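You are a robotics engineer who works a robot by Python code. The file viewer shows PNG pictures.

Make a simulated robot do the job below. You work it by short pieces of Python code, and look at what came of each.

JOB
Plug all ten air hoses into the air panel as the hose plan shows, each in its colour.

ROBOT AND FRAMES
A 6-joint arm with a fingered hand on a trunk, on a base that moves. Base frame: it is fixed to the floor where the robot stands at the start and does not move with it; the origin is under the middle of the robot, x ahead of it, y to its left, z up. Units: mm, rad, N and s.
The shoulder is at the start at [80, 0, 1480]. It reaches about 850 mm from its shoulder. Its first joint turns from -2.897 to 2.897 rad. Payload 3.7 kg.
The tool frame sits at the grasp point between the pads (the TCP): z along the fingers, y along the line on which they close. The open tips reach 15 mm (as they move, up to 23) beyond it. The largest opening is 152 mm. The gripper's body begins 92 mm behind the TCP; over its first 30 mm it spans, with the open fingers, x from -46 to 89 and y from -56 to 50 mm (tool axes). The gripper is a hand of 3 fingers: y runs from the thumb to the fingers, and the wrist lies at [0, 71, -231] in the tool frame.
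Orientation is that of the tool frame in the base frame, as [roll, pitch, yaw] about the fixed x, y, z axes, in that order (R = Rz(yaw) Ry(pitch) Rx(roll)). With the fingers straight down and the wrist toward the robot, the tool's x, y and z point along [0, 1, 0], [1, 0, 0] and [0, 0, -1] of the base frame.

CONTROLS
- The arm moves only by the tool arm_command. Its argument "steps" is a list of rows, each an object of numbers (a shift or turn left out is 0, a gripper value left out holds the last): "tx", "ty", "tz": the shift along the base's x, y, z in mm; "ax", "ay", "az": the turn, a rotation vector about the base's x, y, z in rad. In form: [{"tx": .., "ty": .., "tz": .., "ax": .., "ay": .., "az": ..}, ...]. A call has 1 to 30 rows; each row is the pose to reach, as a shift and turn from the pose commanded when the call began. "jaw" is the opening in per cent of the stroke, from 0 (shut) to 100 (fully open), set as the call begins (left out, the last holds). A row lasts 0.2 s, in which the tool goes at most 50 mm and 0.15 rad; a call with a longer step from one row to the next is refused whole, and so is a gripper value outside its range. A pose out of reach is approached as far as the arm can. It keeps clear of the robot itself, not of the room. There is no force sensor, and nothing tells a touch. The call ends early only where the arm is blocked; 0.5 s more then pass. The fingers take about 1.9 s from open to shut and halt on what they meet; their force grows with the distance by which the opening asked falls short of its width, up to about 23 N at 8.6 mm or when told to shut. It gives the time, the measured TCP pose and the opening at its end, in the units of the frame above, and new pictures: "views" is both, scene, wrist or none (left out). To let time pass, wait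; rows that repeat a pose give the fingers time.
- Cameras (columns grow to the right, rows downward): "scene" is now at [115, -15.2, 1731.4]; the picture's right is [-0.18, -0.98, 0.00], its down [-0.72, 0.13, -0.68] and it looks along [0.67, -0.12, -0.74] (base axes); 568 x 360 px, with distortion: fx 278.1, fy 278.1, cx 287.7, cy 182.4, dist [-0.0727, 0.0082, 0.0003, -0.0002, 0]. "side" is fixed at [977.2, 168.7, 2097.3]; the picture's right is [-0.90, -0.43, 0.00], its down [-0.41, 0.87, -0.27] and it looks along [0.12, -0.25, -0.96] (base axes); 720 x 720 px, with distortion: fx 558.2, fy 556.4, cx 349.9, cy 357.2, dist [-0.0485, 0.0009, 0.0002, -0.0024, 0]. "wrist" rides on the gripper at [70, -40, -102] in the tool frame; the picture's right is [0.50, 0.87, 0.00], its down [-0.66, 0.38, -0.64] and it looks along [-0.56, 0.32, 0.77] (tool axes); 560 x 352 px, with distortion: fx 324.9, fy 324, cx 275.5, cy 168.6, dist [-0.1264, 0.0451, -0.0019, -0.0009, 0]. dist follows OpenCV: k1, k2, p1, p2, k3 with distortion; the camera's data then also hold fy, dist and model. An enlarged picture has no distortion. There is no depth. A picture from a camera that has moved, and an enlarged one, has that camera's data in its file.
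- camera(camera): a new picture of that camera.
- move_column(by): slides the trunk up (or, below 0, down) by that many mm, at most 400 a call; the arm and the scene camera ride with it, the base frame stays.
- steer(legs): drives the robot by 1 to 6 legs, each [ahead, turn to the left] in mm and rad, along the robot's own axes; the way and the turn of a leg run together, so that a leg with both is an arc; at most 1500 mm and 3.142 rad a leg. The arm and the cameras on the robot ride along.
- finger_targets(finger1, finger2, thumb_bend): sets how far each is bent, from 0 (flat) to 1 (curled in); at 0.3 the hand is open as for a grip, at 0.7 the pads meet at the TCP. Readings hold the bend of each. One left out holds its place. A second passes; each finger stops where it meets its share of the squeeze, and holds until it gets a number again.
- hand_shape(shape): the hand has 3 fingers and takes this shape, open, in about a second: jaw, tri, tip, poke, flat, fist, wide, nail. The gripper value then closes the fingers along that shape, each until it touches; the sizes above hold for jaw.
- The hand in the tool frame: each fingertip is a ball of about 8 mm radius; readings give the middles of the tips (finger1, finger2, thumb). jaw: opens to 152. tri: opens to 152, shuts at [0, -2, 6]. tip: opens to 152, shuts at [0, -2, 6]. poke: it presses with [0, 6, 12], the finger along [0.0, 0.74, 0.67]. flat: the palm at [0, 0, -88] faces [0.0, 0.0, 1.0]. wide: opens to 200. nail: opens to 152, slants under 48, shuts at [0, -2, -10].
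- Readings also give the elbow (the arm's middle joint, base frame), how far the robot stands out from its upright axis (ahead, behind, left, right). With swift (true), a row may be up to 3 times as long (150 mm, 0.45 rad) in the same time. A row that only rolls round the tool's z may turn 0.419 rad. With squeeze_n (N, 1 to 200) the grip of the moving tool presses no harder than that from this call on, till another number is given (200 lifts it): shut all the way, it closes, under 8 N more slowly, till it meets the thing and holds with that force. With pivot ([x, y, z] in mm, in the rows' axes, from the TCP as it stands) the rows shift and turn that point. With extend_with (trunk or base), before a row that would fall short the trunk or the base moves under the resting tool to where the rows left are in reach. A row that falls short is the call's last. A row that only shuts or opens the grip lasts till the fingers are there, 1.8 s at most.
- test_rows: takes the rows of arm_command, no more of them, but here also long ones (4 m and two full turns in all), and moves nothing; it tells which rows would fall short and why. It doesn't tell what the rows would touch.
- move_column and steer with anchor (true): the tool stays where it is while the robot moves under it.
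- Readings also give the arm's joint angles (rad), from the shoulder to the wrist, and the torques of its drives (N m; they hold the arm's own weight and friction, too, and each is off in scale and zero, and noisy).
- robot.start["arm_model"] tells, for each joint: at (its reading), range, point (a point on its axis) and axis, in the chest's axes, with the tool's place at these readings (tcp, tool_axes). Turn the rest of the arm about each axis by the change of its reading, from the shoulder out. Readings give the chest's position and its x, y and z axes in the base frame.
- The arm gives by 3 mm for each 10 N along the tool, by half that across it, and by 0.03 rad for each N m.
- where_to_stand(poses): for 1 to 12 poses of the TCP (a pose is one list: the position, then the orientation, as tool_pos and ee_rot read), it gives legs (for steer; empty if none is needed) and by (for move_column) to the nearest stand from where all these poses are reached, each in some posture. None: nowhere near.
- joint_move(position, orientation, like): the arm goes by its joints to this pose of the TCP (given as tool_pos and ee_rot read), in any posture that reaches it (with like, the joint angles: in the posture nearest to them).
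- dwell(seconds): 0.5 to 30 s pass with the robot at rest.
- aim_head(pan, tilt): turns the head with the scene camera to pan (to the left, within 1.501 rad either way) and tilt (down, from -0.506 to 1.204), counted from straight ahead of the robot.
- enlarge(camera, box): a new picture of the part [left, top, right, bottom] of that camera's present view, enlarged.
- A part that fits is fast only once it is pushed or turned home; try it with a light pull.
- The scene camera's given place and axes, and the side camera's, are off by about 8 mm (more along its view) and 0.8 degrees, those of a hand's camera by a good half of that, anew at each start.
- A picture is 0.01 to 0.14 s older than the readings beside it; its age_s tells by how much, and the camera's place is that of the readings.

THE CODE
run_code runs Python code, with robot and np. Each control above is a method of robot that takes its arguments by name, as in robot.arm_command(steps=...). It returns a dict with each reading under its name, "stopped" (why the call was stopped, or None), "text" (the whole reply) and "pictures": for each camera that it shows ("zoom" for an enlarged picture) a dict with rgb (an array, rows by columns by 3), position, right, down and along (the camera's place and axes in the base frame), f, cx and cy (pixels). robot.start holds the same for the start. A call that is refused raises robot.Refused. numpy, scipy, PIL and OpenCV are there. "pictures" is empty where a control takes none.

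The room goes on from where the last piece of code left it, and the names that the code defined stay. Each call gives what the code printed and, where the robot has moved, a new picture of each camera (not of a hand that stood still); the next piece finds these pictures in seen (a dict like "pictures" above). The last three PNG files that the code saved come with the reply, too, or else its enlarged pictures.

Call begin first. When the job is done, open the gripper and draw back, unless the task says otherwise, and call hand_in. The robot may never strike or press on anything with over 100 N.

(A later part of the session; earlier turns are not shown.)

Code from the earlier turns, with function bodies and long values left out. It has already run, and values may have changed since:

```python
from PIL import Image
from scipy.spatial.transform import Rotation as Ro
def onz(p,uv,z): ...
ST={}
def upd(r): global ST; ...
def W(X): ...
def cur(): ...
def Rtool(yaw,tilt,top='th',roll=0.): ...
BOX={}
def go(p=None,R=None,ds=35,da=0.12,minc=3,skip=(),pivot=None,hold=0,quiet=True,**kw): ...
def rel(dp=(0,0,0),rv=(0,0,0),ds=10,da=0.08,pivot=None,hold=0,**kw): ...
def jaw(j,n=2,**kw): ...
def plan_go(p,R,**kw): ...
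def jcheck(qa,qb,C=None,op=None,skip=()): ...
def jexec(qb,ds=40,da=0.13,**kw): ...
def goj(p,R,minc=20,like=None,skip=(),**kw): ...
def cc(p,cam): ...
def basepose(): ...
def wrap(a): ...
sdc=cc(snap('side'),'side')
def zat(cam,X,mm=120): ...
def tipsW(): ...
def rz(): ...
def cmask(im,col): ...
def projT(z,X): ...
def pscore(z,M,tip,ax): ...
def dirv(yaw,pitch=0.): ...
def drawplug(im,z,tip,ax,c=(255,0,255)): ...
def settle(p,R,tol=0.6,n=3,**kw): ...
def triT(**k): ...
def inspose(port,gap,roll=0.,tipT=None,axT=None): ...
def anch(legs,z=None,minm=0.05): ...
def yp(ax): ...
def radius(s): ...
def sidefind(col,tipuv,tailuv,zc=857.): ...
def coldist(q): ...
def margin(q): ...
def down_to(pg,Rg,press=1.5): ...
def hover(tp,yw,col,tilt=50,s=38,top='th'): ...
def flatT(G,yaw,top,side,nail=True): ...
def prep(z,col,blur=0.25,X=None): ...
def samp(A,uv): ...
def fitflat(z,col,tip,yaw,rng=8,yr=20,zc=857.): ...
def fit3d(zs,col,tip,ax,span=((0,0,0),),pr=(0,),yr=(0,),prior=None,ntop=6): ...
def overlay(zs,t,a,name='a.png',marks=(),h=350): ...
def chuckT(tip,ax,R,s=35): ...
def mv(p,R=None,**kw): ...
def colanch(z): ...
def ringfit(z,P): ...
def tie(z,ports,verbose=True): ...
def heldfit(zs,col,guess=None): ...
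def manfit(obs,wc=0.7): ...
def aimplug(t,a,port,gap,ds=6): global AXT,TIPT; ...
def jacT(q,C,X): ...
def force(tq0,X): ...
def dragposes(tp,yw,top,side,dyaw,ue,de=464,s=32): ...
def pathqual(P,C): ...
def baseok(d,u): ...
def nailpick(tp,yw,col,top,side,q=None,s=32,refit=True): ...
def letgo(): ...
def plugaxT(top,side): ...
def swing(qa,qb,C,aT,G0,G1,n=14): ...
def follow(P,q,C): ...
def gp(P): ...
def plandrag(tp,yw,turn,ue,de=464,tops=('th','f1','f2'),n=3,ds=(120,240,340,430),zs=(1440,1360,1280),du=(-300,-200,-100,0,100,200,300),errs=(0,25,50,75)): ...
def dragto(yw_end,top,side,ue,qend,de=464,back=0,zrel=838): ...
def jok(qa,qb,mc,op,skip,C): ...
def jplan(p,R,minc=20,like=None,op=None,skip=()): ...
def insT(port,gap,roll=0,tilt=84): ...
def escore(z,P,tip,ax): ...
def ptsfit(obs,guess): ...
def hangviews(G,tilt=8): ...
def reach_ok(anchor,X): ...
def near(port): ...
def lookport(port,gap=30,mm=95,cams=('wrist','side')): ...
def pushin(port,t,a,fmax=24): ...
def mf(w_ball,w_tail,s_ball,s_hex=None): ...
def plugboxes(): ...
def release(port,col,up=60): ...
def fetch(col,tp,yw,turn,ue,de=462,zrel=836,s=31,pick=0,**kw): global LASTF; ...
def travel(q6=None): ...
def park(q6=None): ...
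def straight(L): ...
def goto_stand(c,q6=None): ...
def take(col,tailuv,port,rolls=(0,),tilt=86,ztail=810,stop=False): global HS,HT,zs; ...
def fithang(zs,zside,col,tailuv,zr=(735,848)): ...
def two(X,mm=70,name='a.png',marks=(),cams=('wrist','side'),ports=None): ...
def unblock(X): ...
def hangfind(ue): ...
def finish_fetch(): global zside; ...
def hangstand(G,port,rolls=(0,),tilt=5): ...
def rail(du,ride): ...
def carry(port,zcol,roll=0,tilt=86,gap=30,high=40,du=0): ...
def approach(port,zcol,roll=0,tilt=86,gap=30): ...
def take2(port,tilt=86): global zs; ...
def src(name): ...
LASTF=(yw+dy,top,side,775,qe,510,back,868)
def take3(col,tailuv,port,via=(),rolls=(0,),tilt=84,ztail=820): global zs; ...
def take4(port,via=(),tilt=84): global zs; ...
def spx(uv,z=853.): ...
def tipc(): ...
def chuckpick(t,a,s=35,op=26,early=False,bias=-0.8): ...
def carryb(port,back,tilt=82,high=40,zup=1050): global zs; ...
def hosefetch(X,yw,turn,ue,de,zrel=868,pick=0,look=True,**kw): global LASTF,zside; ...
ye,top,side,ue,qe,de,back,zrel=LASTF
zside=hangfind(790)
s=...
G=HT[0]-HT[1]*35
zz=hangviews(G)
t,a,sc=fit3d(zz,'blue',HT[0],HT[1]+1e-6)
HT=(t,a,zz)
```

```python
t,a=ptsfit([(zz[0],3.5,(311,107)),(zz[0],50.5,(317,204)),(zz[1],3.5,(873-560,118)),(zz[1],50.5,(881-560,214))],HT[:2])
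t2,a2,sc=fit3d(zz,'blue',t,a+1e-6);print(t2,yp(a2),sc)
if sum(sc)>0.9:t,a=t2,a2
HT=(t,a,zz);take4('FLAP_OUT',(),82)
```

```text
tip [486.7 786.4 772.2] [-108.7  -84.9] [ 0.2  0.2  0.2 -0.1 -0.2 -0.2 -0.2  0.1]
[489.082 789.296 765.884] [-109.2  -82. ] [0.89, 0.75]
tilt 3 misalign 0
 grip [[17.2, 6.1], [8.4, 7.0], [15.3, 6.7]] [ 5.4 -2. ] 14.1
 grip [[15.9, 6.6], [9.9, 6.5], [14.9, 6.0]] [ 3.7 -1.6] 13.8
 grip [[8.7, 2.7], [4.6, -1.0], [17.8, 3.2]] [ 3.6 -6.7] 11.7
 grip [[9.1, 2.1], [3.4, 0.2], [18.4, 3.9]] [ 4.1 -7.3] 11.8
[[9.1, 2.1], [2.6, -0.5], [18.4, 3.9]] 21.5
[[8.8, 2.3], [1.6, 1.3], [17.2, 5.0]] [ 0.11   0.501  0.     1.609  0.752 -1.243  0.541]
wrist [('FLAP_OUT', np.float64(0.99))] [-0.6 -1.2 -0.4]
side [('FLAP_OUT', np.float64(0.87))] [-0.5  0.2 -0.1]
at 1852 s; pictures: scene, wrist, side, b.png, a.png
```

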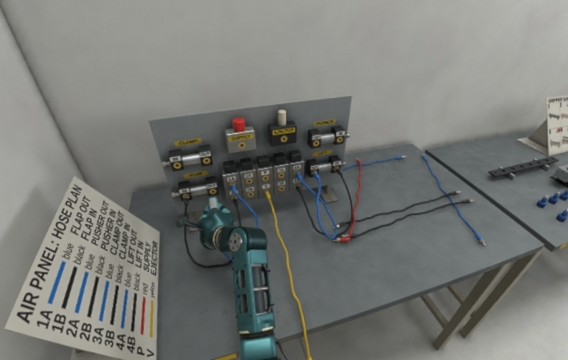

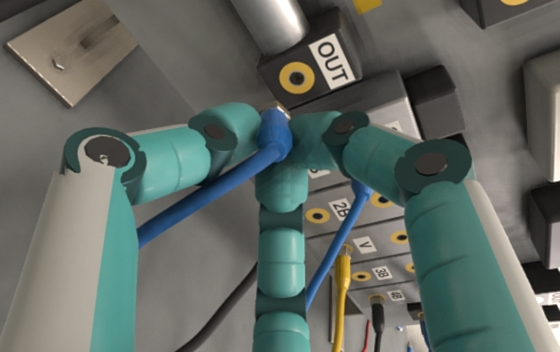

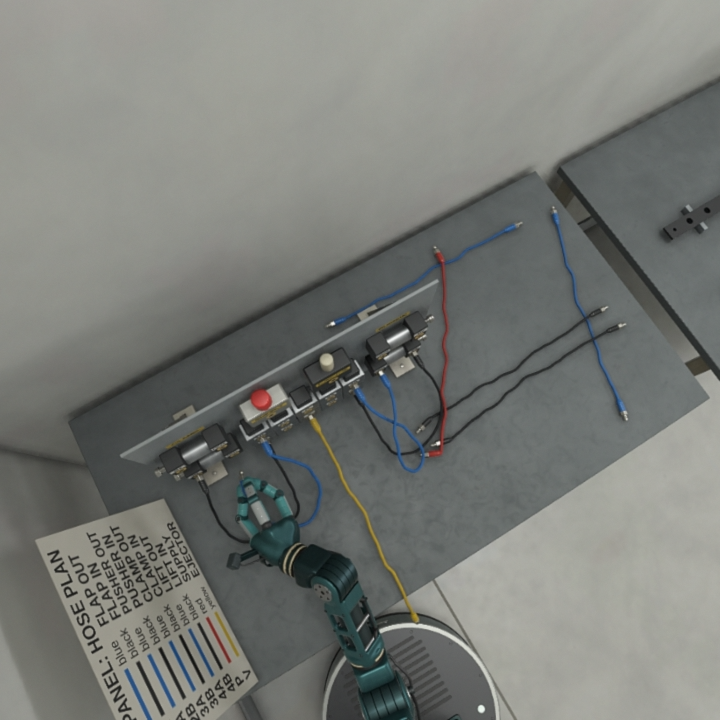

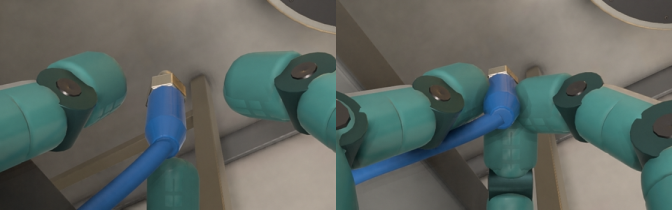

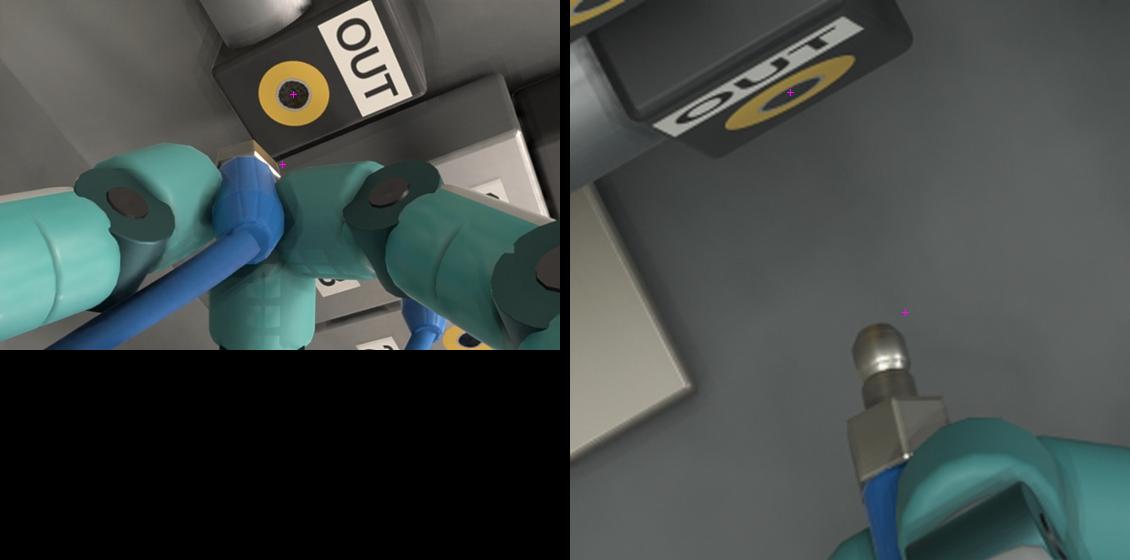

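```python
s=open('lib28.py').read().replace("for i in range(4):","good=False\n    for i in range(2):").replace("if (-2.5<c[1]<1.5 and abs(c[0])<2.2) or i==3:break","if -3.3<c[1]<1.6 and abs(c[0])<3.3 and r<13:good=True;break").replace("if not 9.5<r<15:return False","if not good:\n        jaw(30,n=3);rel([-8,0,20],ds=8);rel([-20,-10,30],ds=10);return False").replace("bias=-0.8","bias=-0.4")
s+='''
def rehang(ue,de=487,z=815):
    global zside
    rel([-60,0,25],ds=12);colanch(1400);Rv=Rtool(180,3,'f1');goj(np.array([560,ue,965.]),Rv,ds=22,da=0.1)
    go([505,ue,890],Rv,ds=14);go([de,ue,850],Rv,ds=8);go([de,ue,z],Rv,ds=6,minc=0);print(rz())
    jaw(26,n=3);rel([-8,0,20],ds=8);rel([-15,0,55],ds=12);park(-1.5);zside=hangfind(ue)
'''
open('lib29.py','w').write(s);exec(s)
rehang(778,de=490,z=822)
```

```text
[[5.3, 7.6], [6.1, 8.2], [7.5, 7.8]]
at 1883 s; pictures: scene, wrist, side, c.png
```

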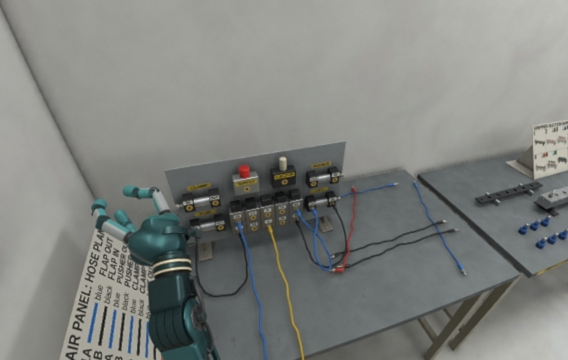

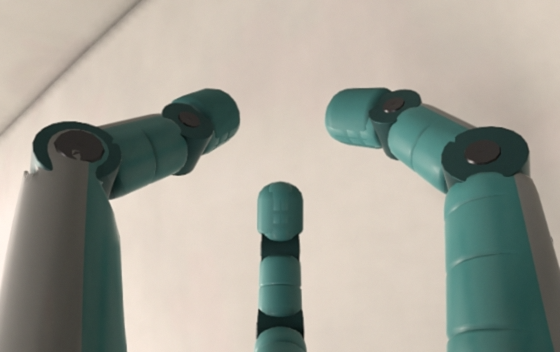

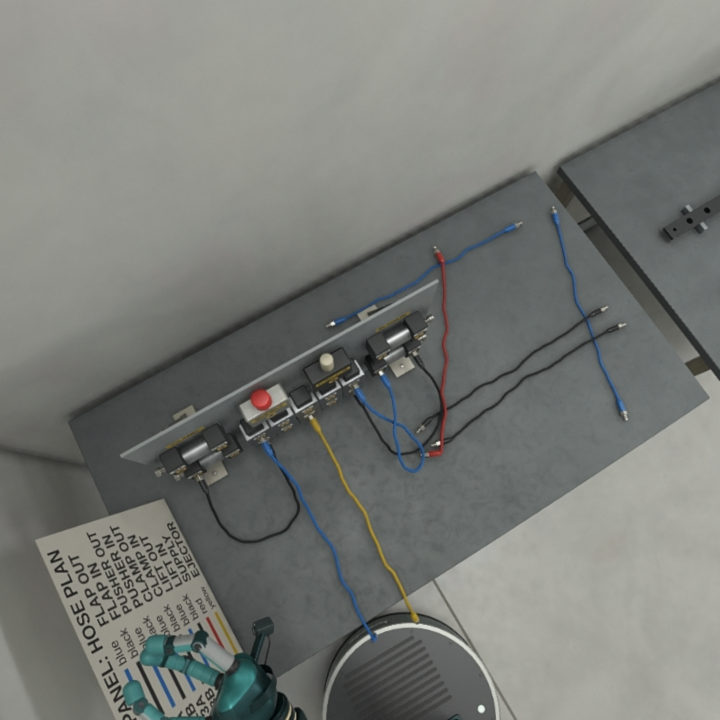

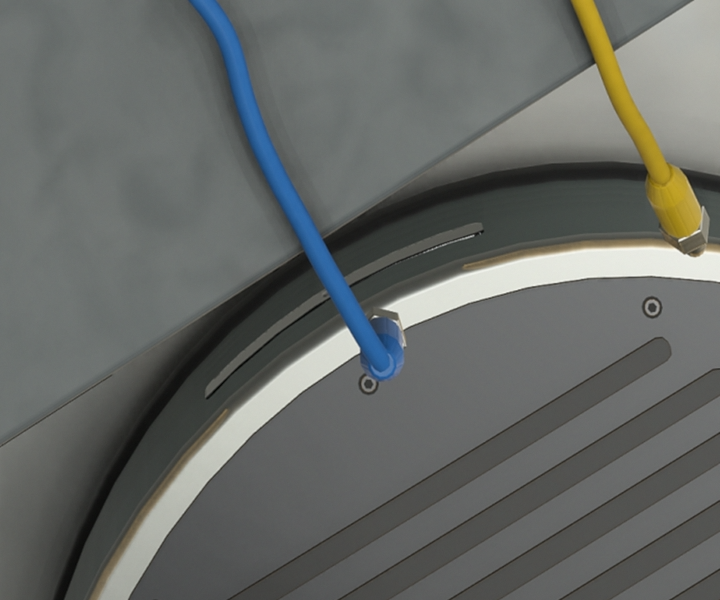

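```python
take3('blue',(381,365),'FLAP_OUT',tilt=82,ztail=828)
```

```text
(0.24, 0.45, (135, 826, -1, 1440), 1240, 0, 0)
hang tip [491.9 769.4 784.9] dir [-42.7 -85. ] [0.48 0.61 0.38]
check the fit
tilt -4 misalign 0
 grip [[12.6, 5.1], [8.9, 5.0], [13.3, 4.5]] [ 2.3 -1.8] 11.8
[[12.6, 5.1], [8.9, 5.0], [13.3, 4.5]] 12.0
[[12.6, 5.1], [7.9, 3.5], [13.3, 4.5]] [ 0.113  0.497  0.     1.621  0.754 -1.251  0.548]
wrist [('FLAP_OUT', np.float64(0.99))] [-1.2 -2.4 -0.7]
side [('FLAP_OUT', np.float64(0.86))] [-0.5  0.3 -0.1]
at 1918 s; pictures: scene, wrist, side, c.png, b.png, a.png
```

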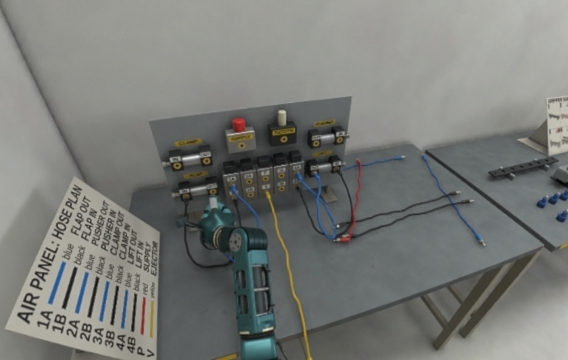

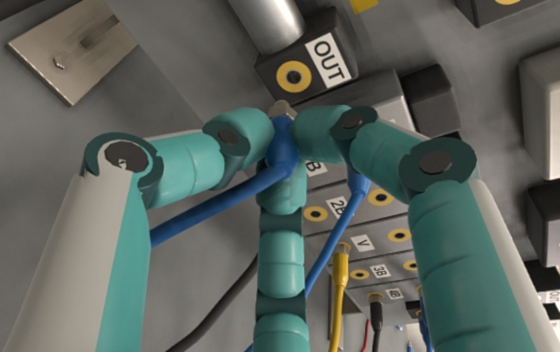

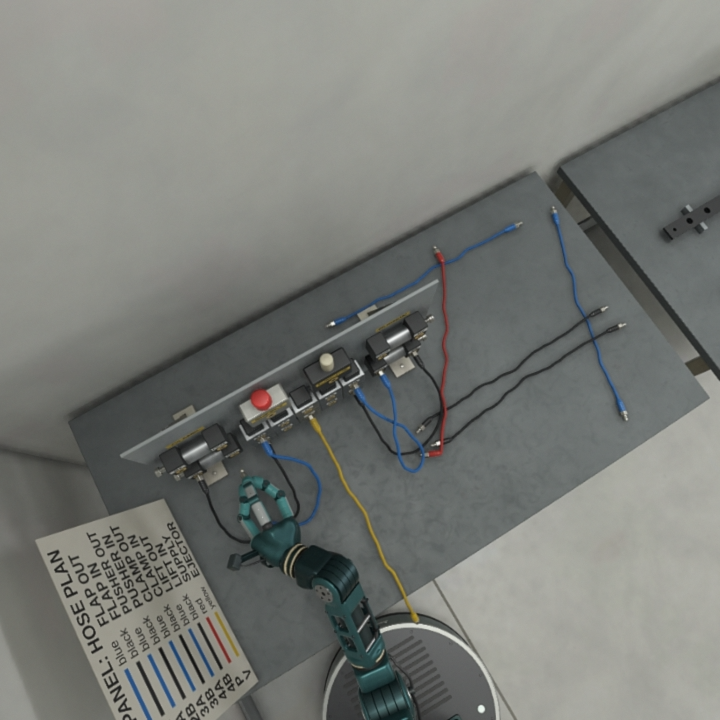

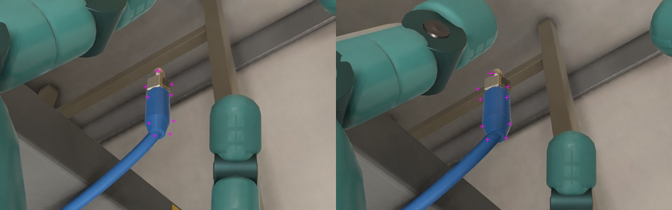

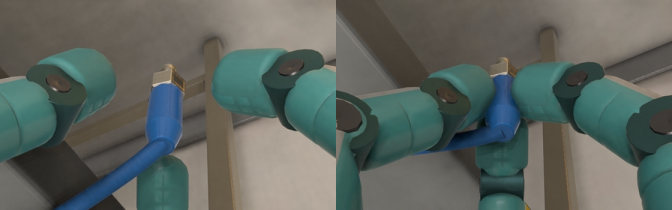

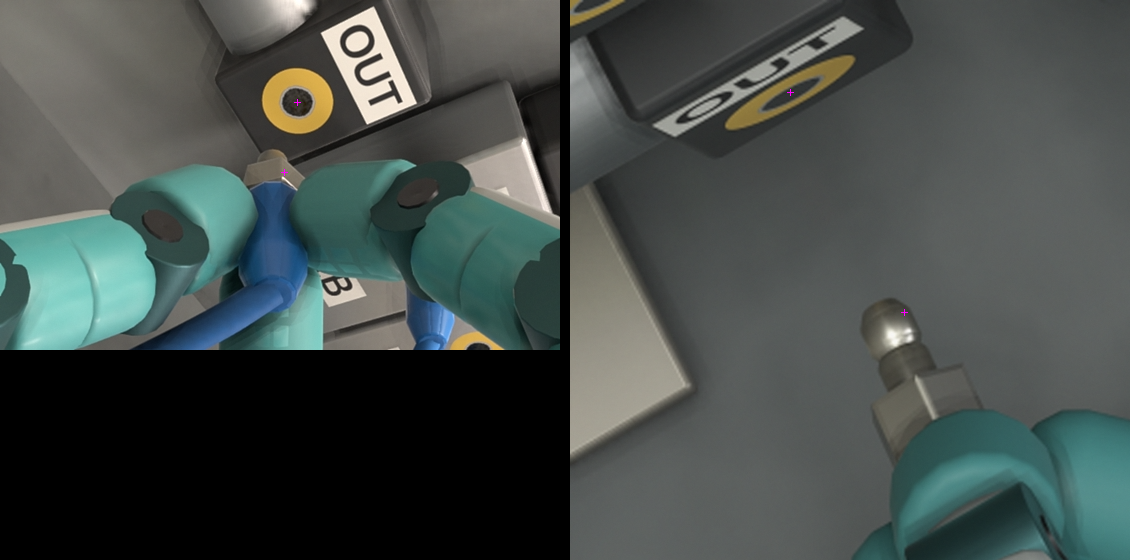

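```python
t,a=mf((272,163),(275,292),(889,326),(915,385)); ok=pushin('FLAP_OUT',t,a)
print(ok,rz())
if ok:
    release('FLAP_OUT','blue'); park(0)
```

```text
tip [913.4 826.8 992.8] dir [-0.4 -8.7] s 39.1 off [-0.3 -1.5 -1.7] rel tool 0.5 res [-0.1  0.1 -0.5 -0.5 -0.   0.1  0.4  0.4]
push [(-1.7, -1), (1.6, 5), (4.5, 5), (4.7, 6), (6.5, 10), (9.1, 12), (10.3, 12), (11.4, 17), (11.3, 19), (16.2, 18), (16.3, 25)] lat [-0.9 -0.8] [ 1.5 -1.8]
pull [(15.8, 1), (15.5, -1), (14.4, -9)]
True [[12.6, 5.1], [7.6, 3.7], [13.3, 4.5]]
at 1939 s; pictures: scene, wrist, side, c.png
```

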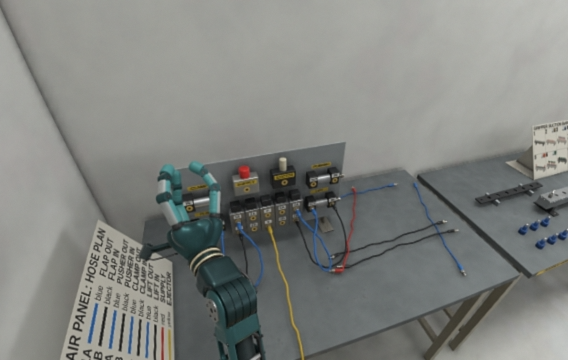

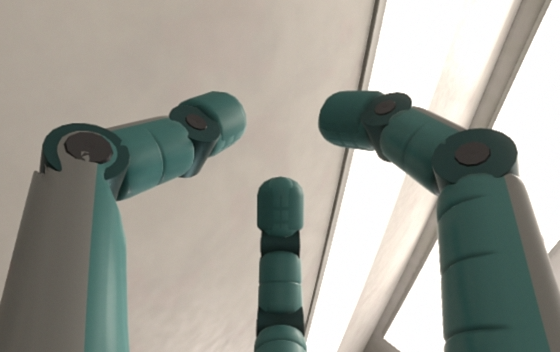

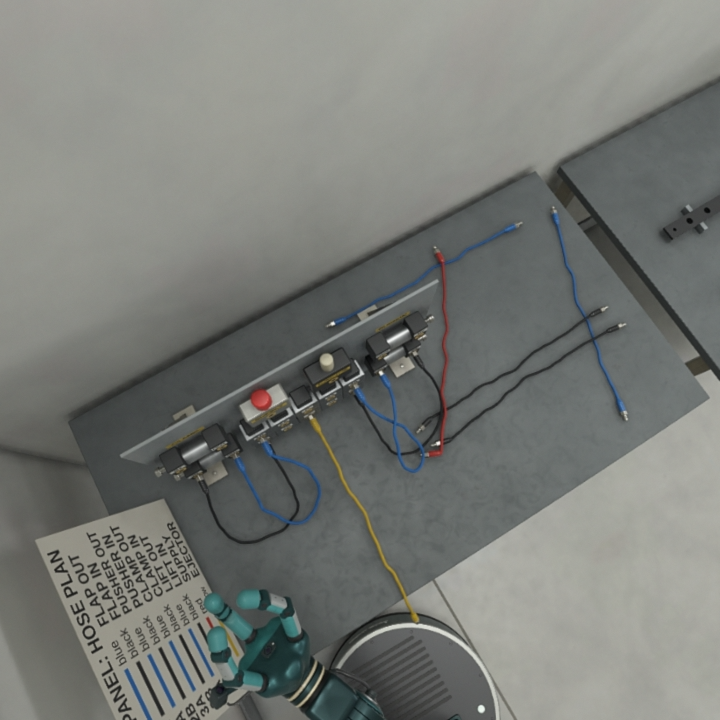

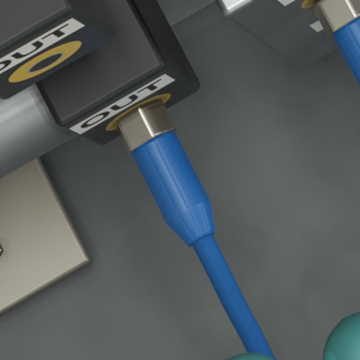

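```python
tp,yw,sc=sidefind('black',(627,325),(610,329));print(tp,yw,sc)
print(np.round(W(onz(sdc,(448,432),853)),1),np.round(W(onz(sdc,(432,420),853)),1))
turn=float(np.degrees(wrap(np.radians(180-yw))))
pl=plandrag(tp,yw,turn,150,de=466,ds=(240,340,430),du=(0,100,200,300,400))
```

```text
[773.212 -92.916 857.   ] -102.08213648062551 0.8
[775.  410.5 853. ] [815.9 426.8 853. ]
(0.27, 'th', 1, -3, (340, 329, 0, 1360), 210)
(0.3, 'th', 1, -3, (430, 329, 0, 1440), 300)
(0.16, 'f2', -1, -53, (340, 229, 0, 1440), 210)
at 1939 s; pictures: 1557_zoom.png
```

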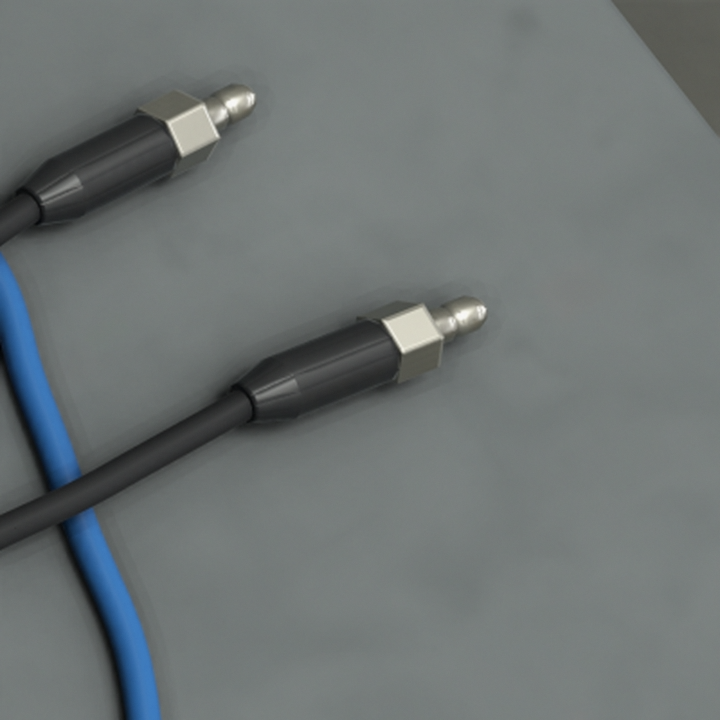

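```python
fetch('black',tp,yw,turn,135,de=466,ds=(280,340,400),du=(150,200,250,300),errs=(0,25))
```

```text
(0.19, 'f2', -1, -53, (340, 221, 0, 1440), 210)
(0.17, 'f1', -1, -53, (340, 321, 0, 1440), 210)
(0.16, 'f2', -1, -53, (280, 221, 0, 1360), 150)
base [ 215.  206. 1440.] 2.3
wrist fit [ 2.1 -1.3  0. ] 3.7 0.78
tips [857.5 857.7 857.6] [[12.0, -11.4], [18.4, -10.8], [10.5, -11.1]]
at edge [[12.9, -11.9], [18.4, -10.8], [11.4, -12.1]]
at 2002 s; pictures: scene, wrist, side, a.png, c.png
```

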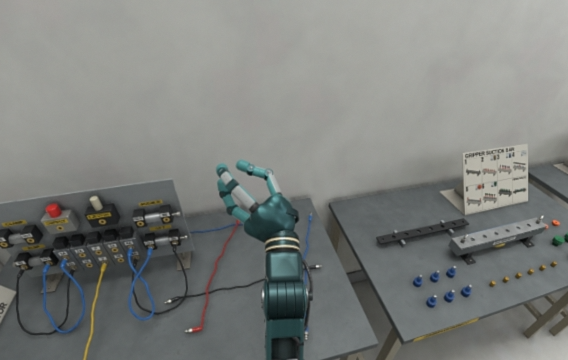

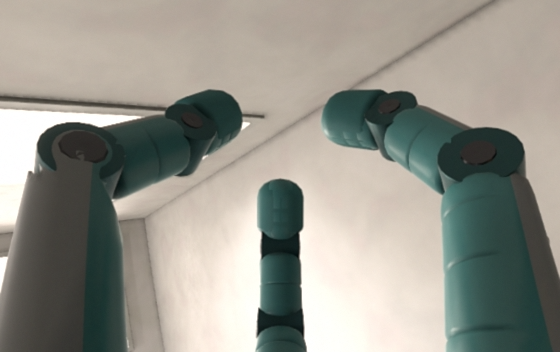

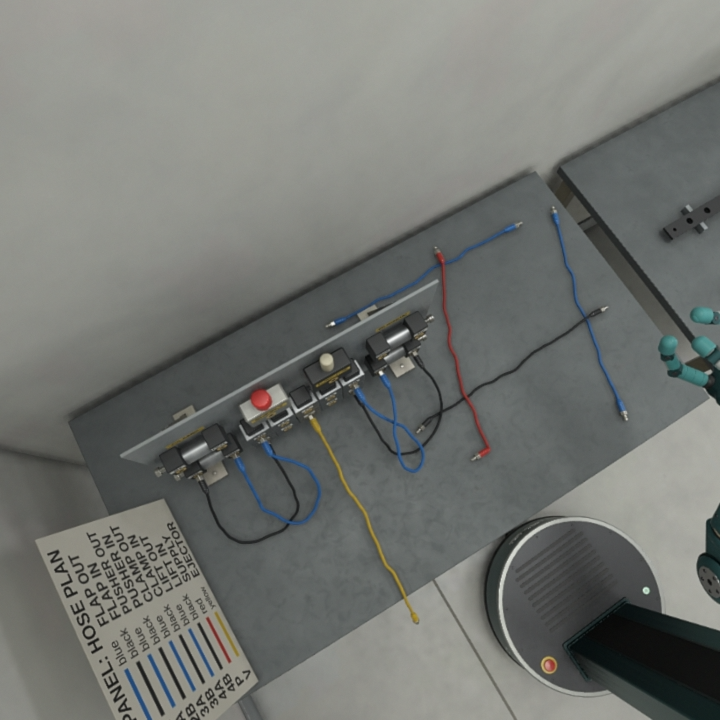

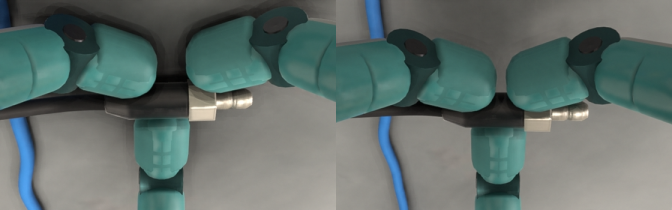

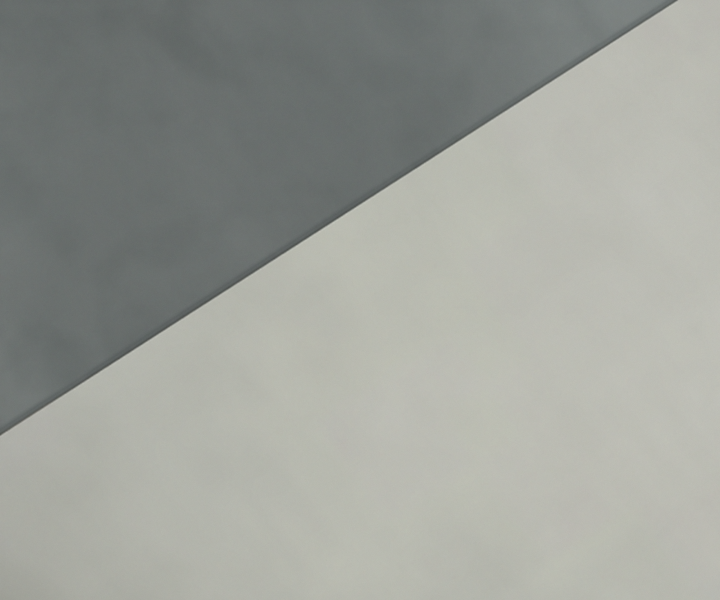

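```python
print(basepose())
z1=robot.enlarge(camera='side',box=[440,440,680,680]);z2=robot.enlarge(camera='side',box=[480,480,600,600])
```

```text
(array([ 134.02 ,  203.632, 1439.2  ]), np.float64(0.039391807495736314))
at 2002 s; pictures: 1594_zoom.png, 1595_zoom.png
```

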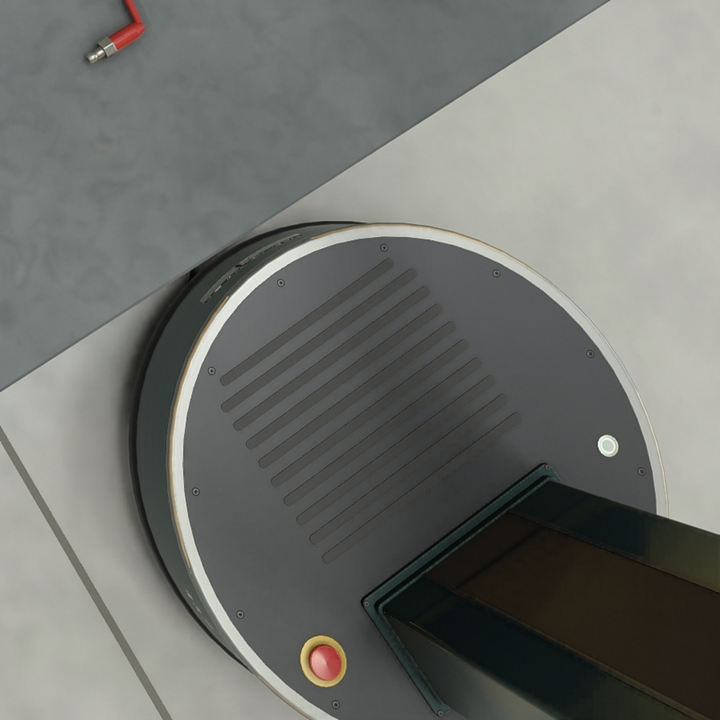

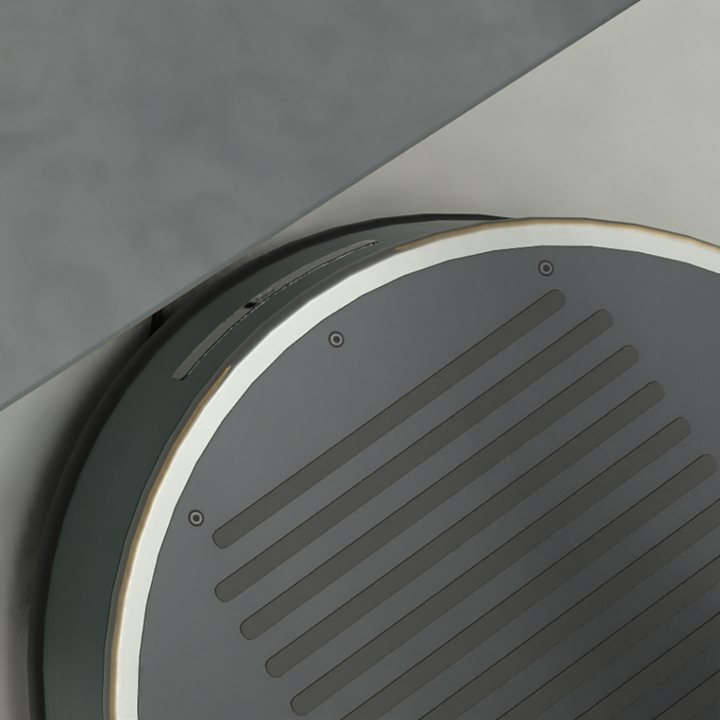

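```python
print({k:ST[k] for k in ST if 'head' in k or 'pan' in k or 'tilt' in k}, list(ST.keys()))
q=np.array(ST['joint angles']);print(q);q2=q.copy();q2[0]=-0.9;print(jcheck(q,q2))
if jcheck(q,q2)[0]>30:jexec(q2)
r=upd(robot.aim_head(pan=0,tilt=1.2))
z=robot.enlarge(camera='scene',box=[144,110,424,290])
```

```text
{'robot x, y, heading': [221.7, 96.2, -0.554], 'head pan, tilt': [-0.269, 0.641]} ['stopped', 'text', 'time', 'tool_pos', 'ee_rot', 'opening', 'shape', 'bend', 'fingertips', 'joint angles', 'joint torques', 'elbow', "joints allow a turn about the tool's z of", 'trunk travel left (down, up)', 'robot x, y, heading', 'stands out', 'chest position', 'chest axes', 'head pan, tilt', 'pictures']
[ 0.307  0.197  0.     2.358  0.147 -0.578 -1.511]
(281.7, 'table', 43)
at 2006 s; pictures: scene, wrist, side, 1598_zoom.png
```

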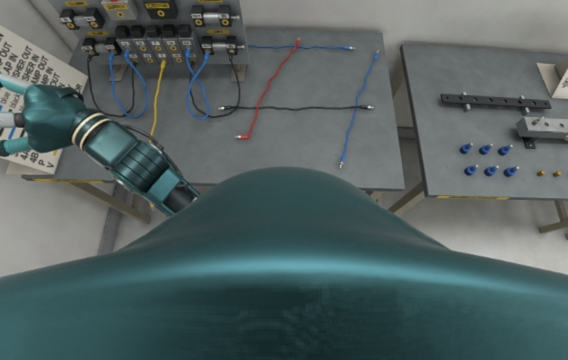

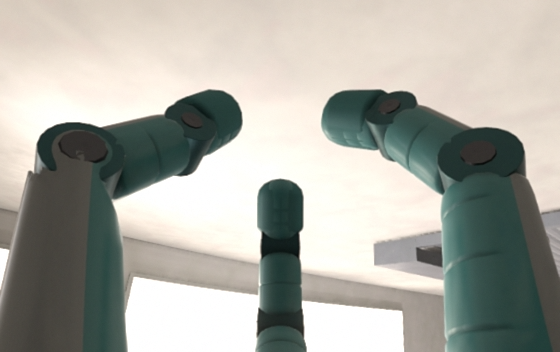

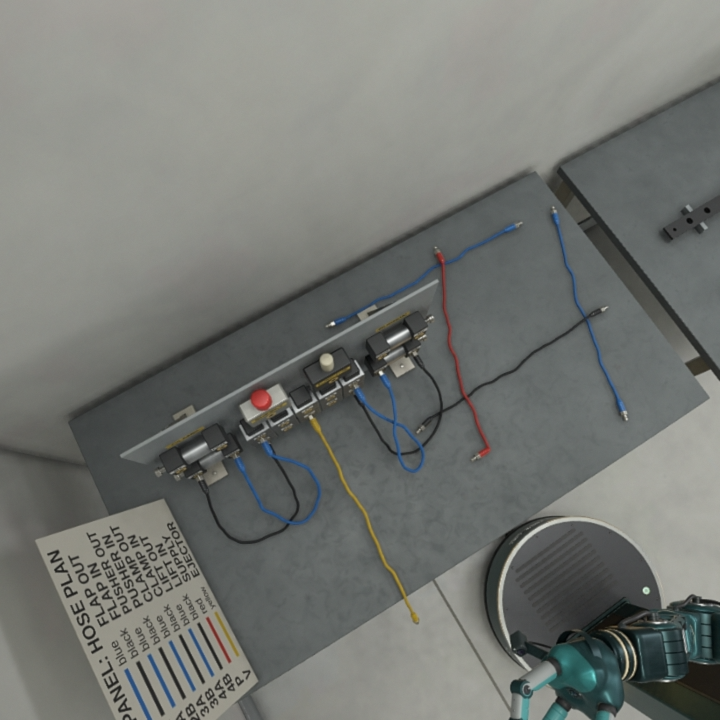

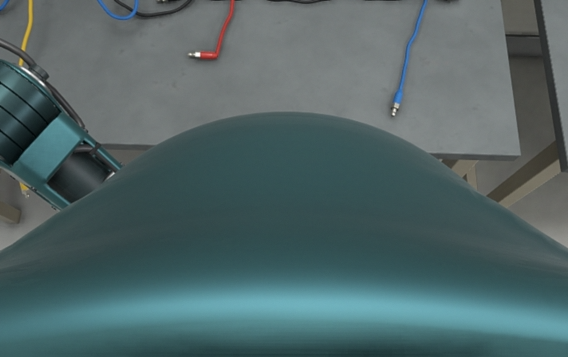

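```python
r=upd(robot.aim_head(pan=-0.269,tilt=0.641))
print(ST['trunk travel left (down, up)'],ST['stands out'])
jaw(100,n=2)
R=Rtool(180,8,'f1');mv(np.array([420,150,830.]),R);print(cur())
```

```text
[-799.0, 41.0] [372.0, 268.0, 460.0, 304.0]
(array([418.936, 150.719, 830.3  ]), array([[-0.856, -0.497, -0.141],
       [-0.502,  0.865, -0.004],
       [ 0.124,  0.067, -0.99 ]]))
at 2017 s; pictures: scene, wrist, side
```

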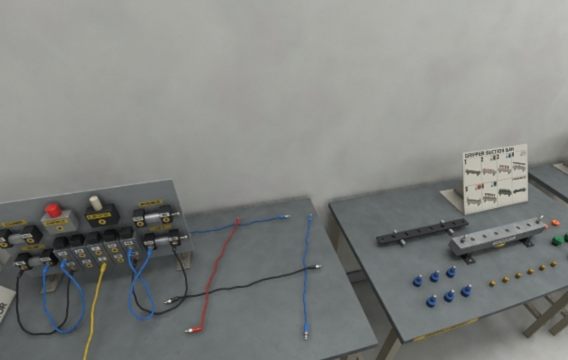

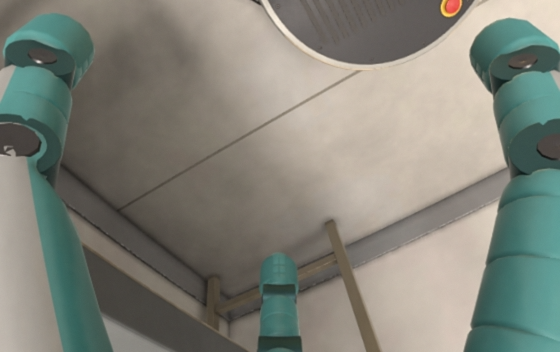

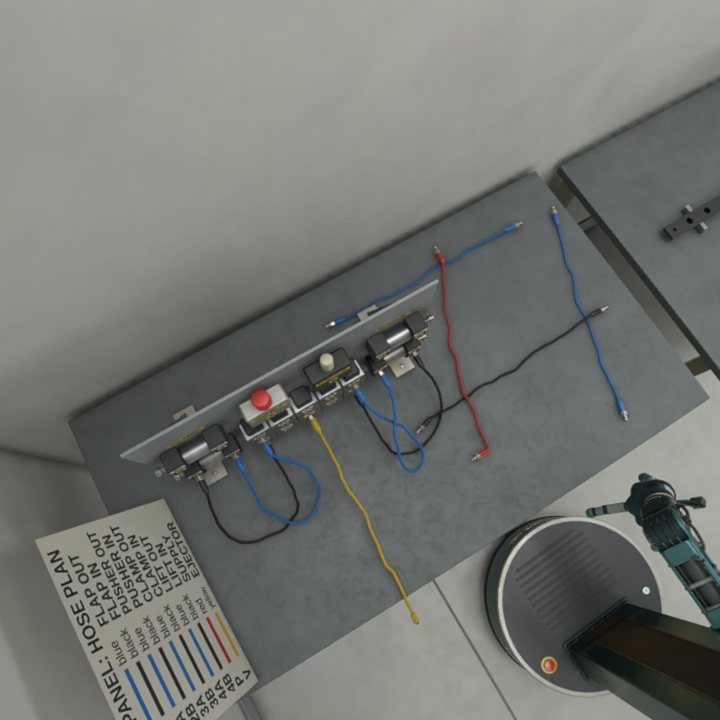

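```python
p,R=cur();rt=R@np.array([0.5,0.866,0]);
for ang,dp in [(32,[-10,-40,0]),(25,[-10,-60,0]),(18,[-10,-120,0]),(10,[-10,-160,0])]:
    R2=Ro.from_rotvec(rt*np.radians(ang)).as_matrix()@R
    al=R2@np.array([-0.56,0.32,0.77]);c=plan_go(p+dp,R2);print(ang,np.round(al,2),c)
    if c['ok'] and c['margin']>0.02 and c['clear'][0]>8 and al[2]<-0.8:
        go(p+dp,R2,ds=15);break
```

```text
32 [-0.07  0.11 -1.  ] {'ok': True, 'clear': (58.6, 'table', 27, 5), 'margin': 0.4, 'jump': np.float64(0.09), 'q': array([-0.231, -0.087,  0.   ,  1.423, -1.03 , -1.611, -1.988])}
at 2018 s; pictures: scene, wrist, side
```

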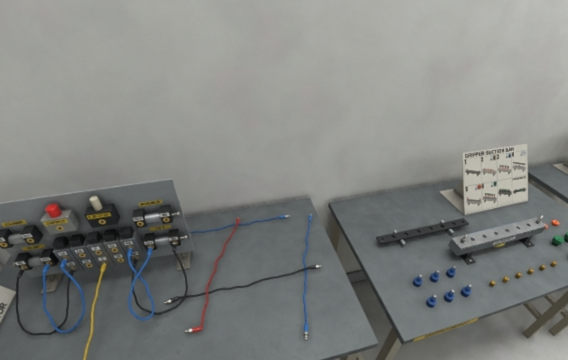

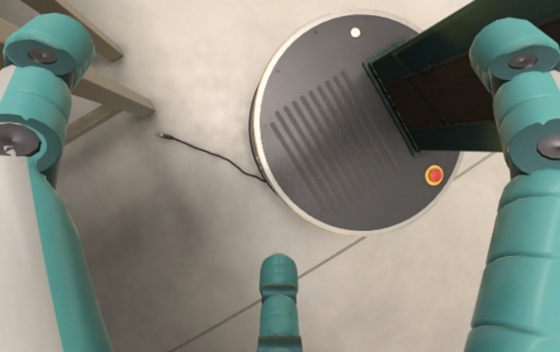

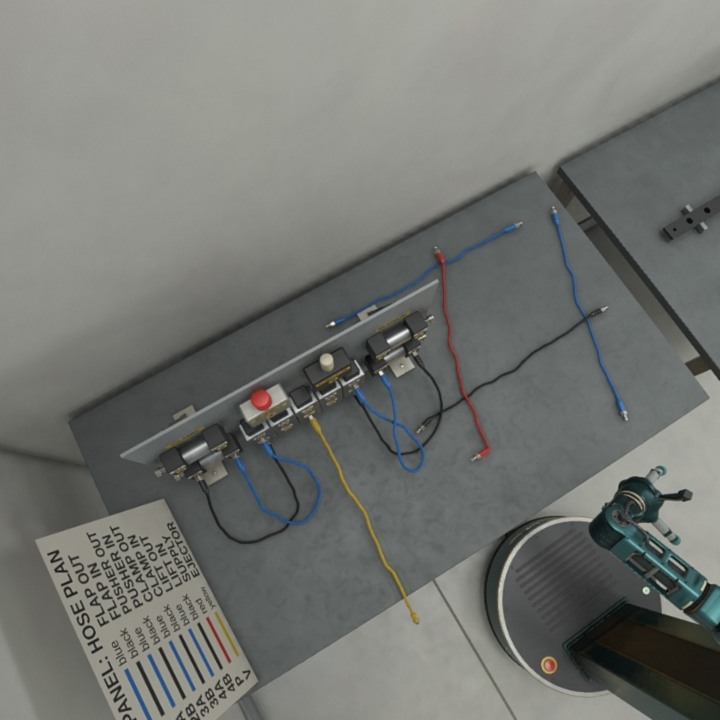

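```python
zw=cc(seen['wrist'],'wrist')
zf=zat('wrist',np.array([520,130,0.]),600)
for uv in [(100,100),(280,176),(460,250)]:print(uv,np.round(W(onz(zf,uv,3)),0))
Image.fromarray(zf['rgb']).save('a.png')
out=[]
for pan in (1.5,-1.5):
    r=upd(robot.aim_head(pan=pan,tilt=0.75));out.append(r['pictures']['scene']['rgb'])
upd(robot.aim_head(pan=-0.269,tilt=0.641))
Image.fromarray(np.hstack(out)).save('b.png')
print({k:(np.round(v[0]),np.round(v[1])) if len(v)==2 else v for k,v in BOX.items()} if isinstance(BOX,dict) else BOX)
```

```text
(100, 100) [651. -41.   3.]
(280, 176) [528. 127.   3.]
(460, 250) [395. 304.   3.]
{'table': (array([877. , 489.5, 832.5]), array([345. , 646.5,  17.5]), array([[1., 0., 0.],
       [0., 1., 0.],
       [0., 0., 1.]])), 'table2': (array([ 845., -860.,  820.]), array([365., 640.,  30.]), array([[1., 0., 0.],
       [0., 1., 0.],
       [0., 0., 1.]])), 'panel': (array([ 984. ,  659. , 1071.5]), array([  4. , 291. , 156.5]), array([[1., 0., 0.],
       [0., 1., 0.],
       [0., 0., 1.]])), 'parts': (array([ 962.032,  658.5  , 1073.5  ]), array([ 18.968, 283.5  , 141.5  ]), array([[1., 0., 0.],
       [0., 1., 0.],
       [0., 0., 1.]])), 'wallL': (array([   0., 1331., 1500.]), array([3000.,   69., 1500.]), array([[1., 0., 0.],
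       [0., 1., 0.],
       [0., 0., 1.]])), 'wallB': (array([1316.,    0., 1500.]), array([  84., 3000., 1500.]), array([[1., 0., 0.],
       [0., 1., 0.],
       [0., 0., 1.]])), 'card': (array([ 750.63 , 1090.058,  983.5  ]), array([213.   , 152.083,   4.   ]), array([[-1.   , -0.008, -0.014],
       [-0.016,  0.507,  0.862],
       [ 0.   ,  0.862, -0.507]])), 'cardfoot': (array([ 752.5, 1107.5,  875. ]), array([217.5, 102.5,  25. ]), array([[1., 0., 0.],
       [0., 1., 0.],
       [0., 0., 1.]])), 'pl_4B': (array([924.063, 554.806, 955.   ]), array([19.,  8.,  8.]), array([[1., 0., 0.],
       [0., 1., 0.],
       [0., 0., 1.]])), 'pl_LIFT_IN': (array([924.063, 413.806, 995.   ]), array([19.,  8.,  8.]), array([[1., 0., 0.],
       [0., 1., 0.],
       [0., 0., 1.]])), 'pl_4A': (array([ 924.063,  554.806, 1008.   ]), array([19.,  8.,  8.]), array([[1., 0., 0.],
       [0., 1., 0.],
       [0., 0., 1.]])), 'pl_LIFT_OUT': (array([924.063, 493.806, 995.   ]), array([19.,  8.,  8.]), array([[1., 0., 0.],
       [0., 1., 0.],
       [0., 0., 1.]])), 'pl_1B': (array([924.063, 762.806, 955.   ]), array([19.,  8.,  8.]), array([[1., 0., 0.],
       [0., 1., 0.],
       [0., 0., 1.]])), 'pl_FLAP_IN': (array([924.063, 903.806, 995.   ]), array([19.,  8.,  8.]), array([[1., 0., 0.],
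       [0., 1., 0.],
       [0., 0., 1.]])), 'pl_V': (array([924.063, 658.806, 955.   ]), array([19.,  8.,  8.]), array([[1., 0., 0.],
       [0., 1., 0.],
       [0., 0., 1.]])), 'pl_1A': (array([ 924.063,  762.806, 1008.   ]), array([19.,  8.,  8.]), array([[1., 0., 0.],
       [0., 1., 0.],
       [0., 0., 1.]])), 'pl_FLAP_OUT': (array([924.063, 823.806, 995.   ]), array([19.,  8.,  8.]), array([[1., 0., 0.],
       [0., 1., 0.],
       [0., 0., 1.]]))}
at 2025 s; pictures: scene, wrist, side, a.png, b.png
```

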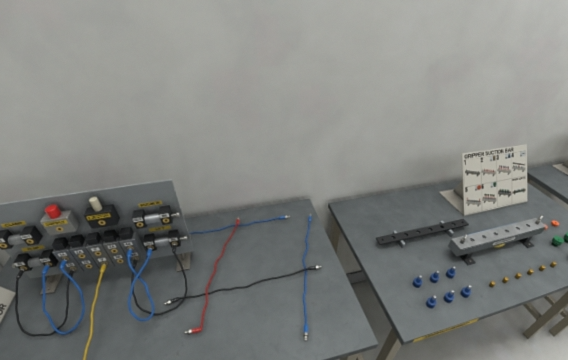

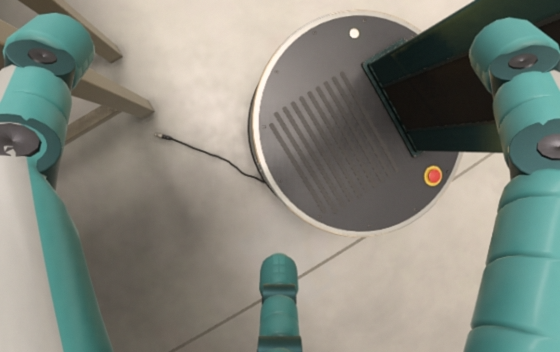

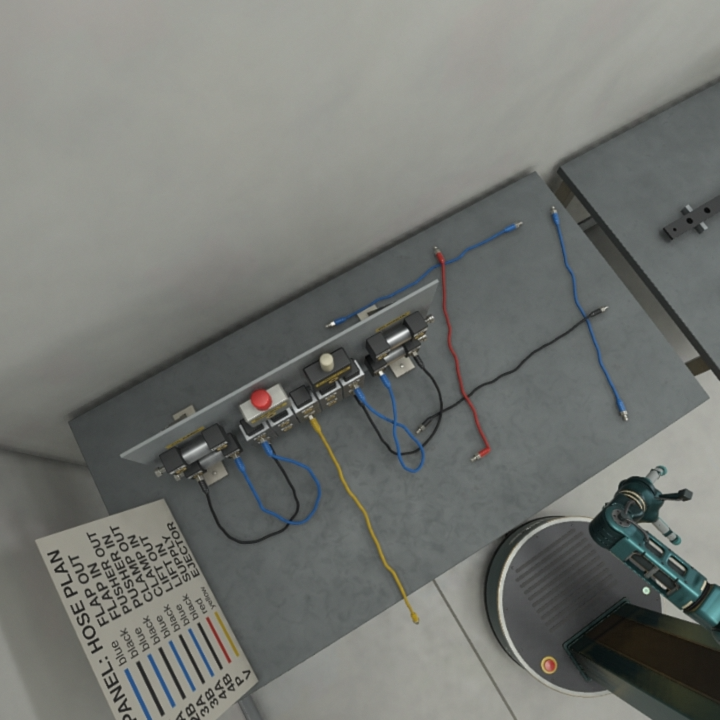

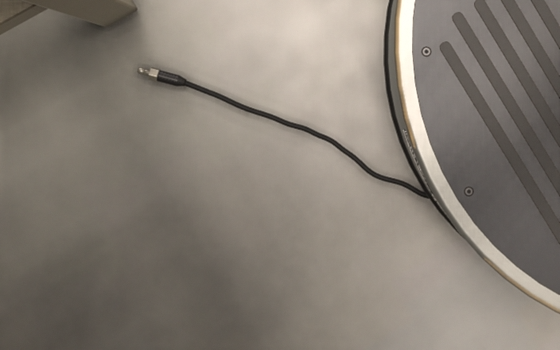

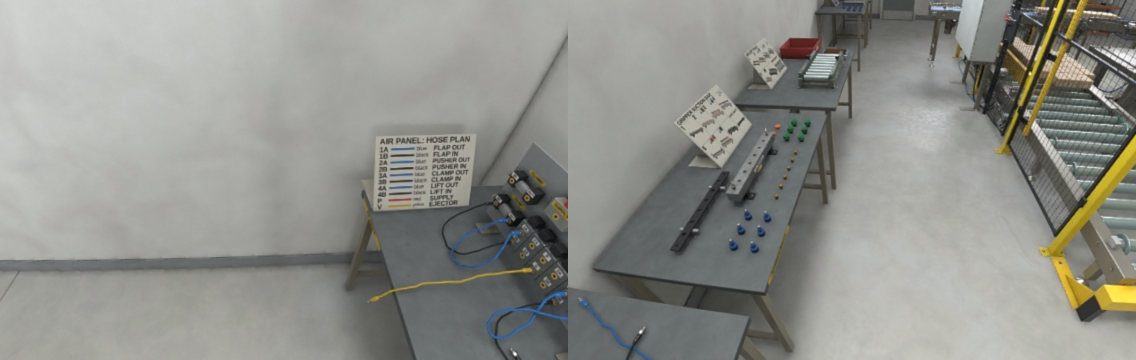

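```python
straight(-150);z1=zat('wrist',np.array([450,200,0.]),800);straight(-200);print(basepose())
zf=zat('wrist',np.array([450,200,0.]),800)
Image.fromarray(np.hstack([z1['rgb'],zf['rgb']])).save('a.png')
```

```text
(array([-215.367,  189.865, 1439.3  ]), np.float64(0.03880878097236655))
at 2029 s; pictures: scene, wrist, side, a.png
```

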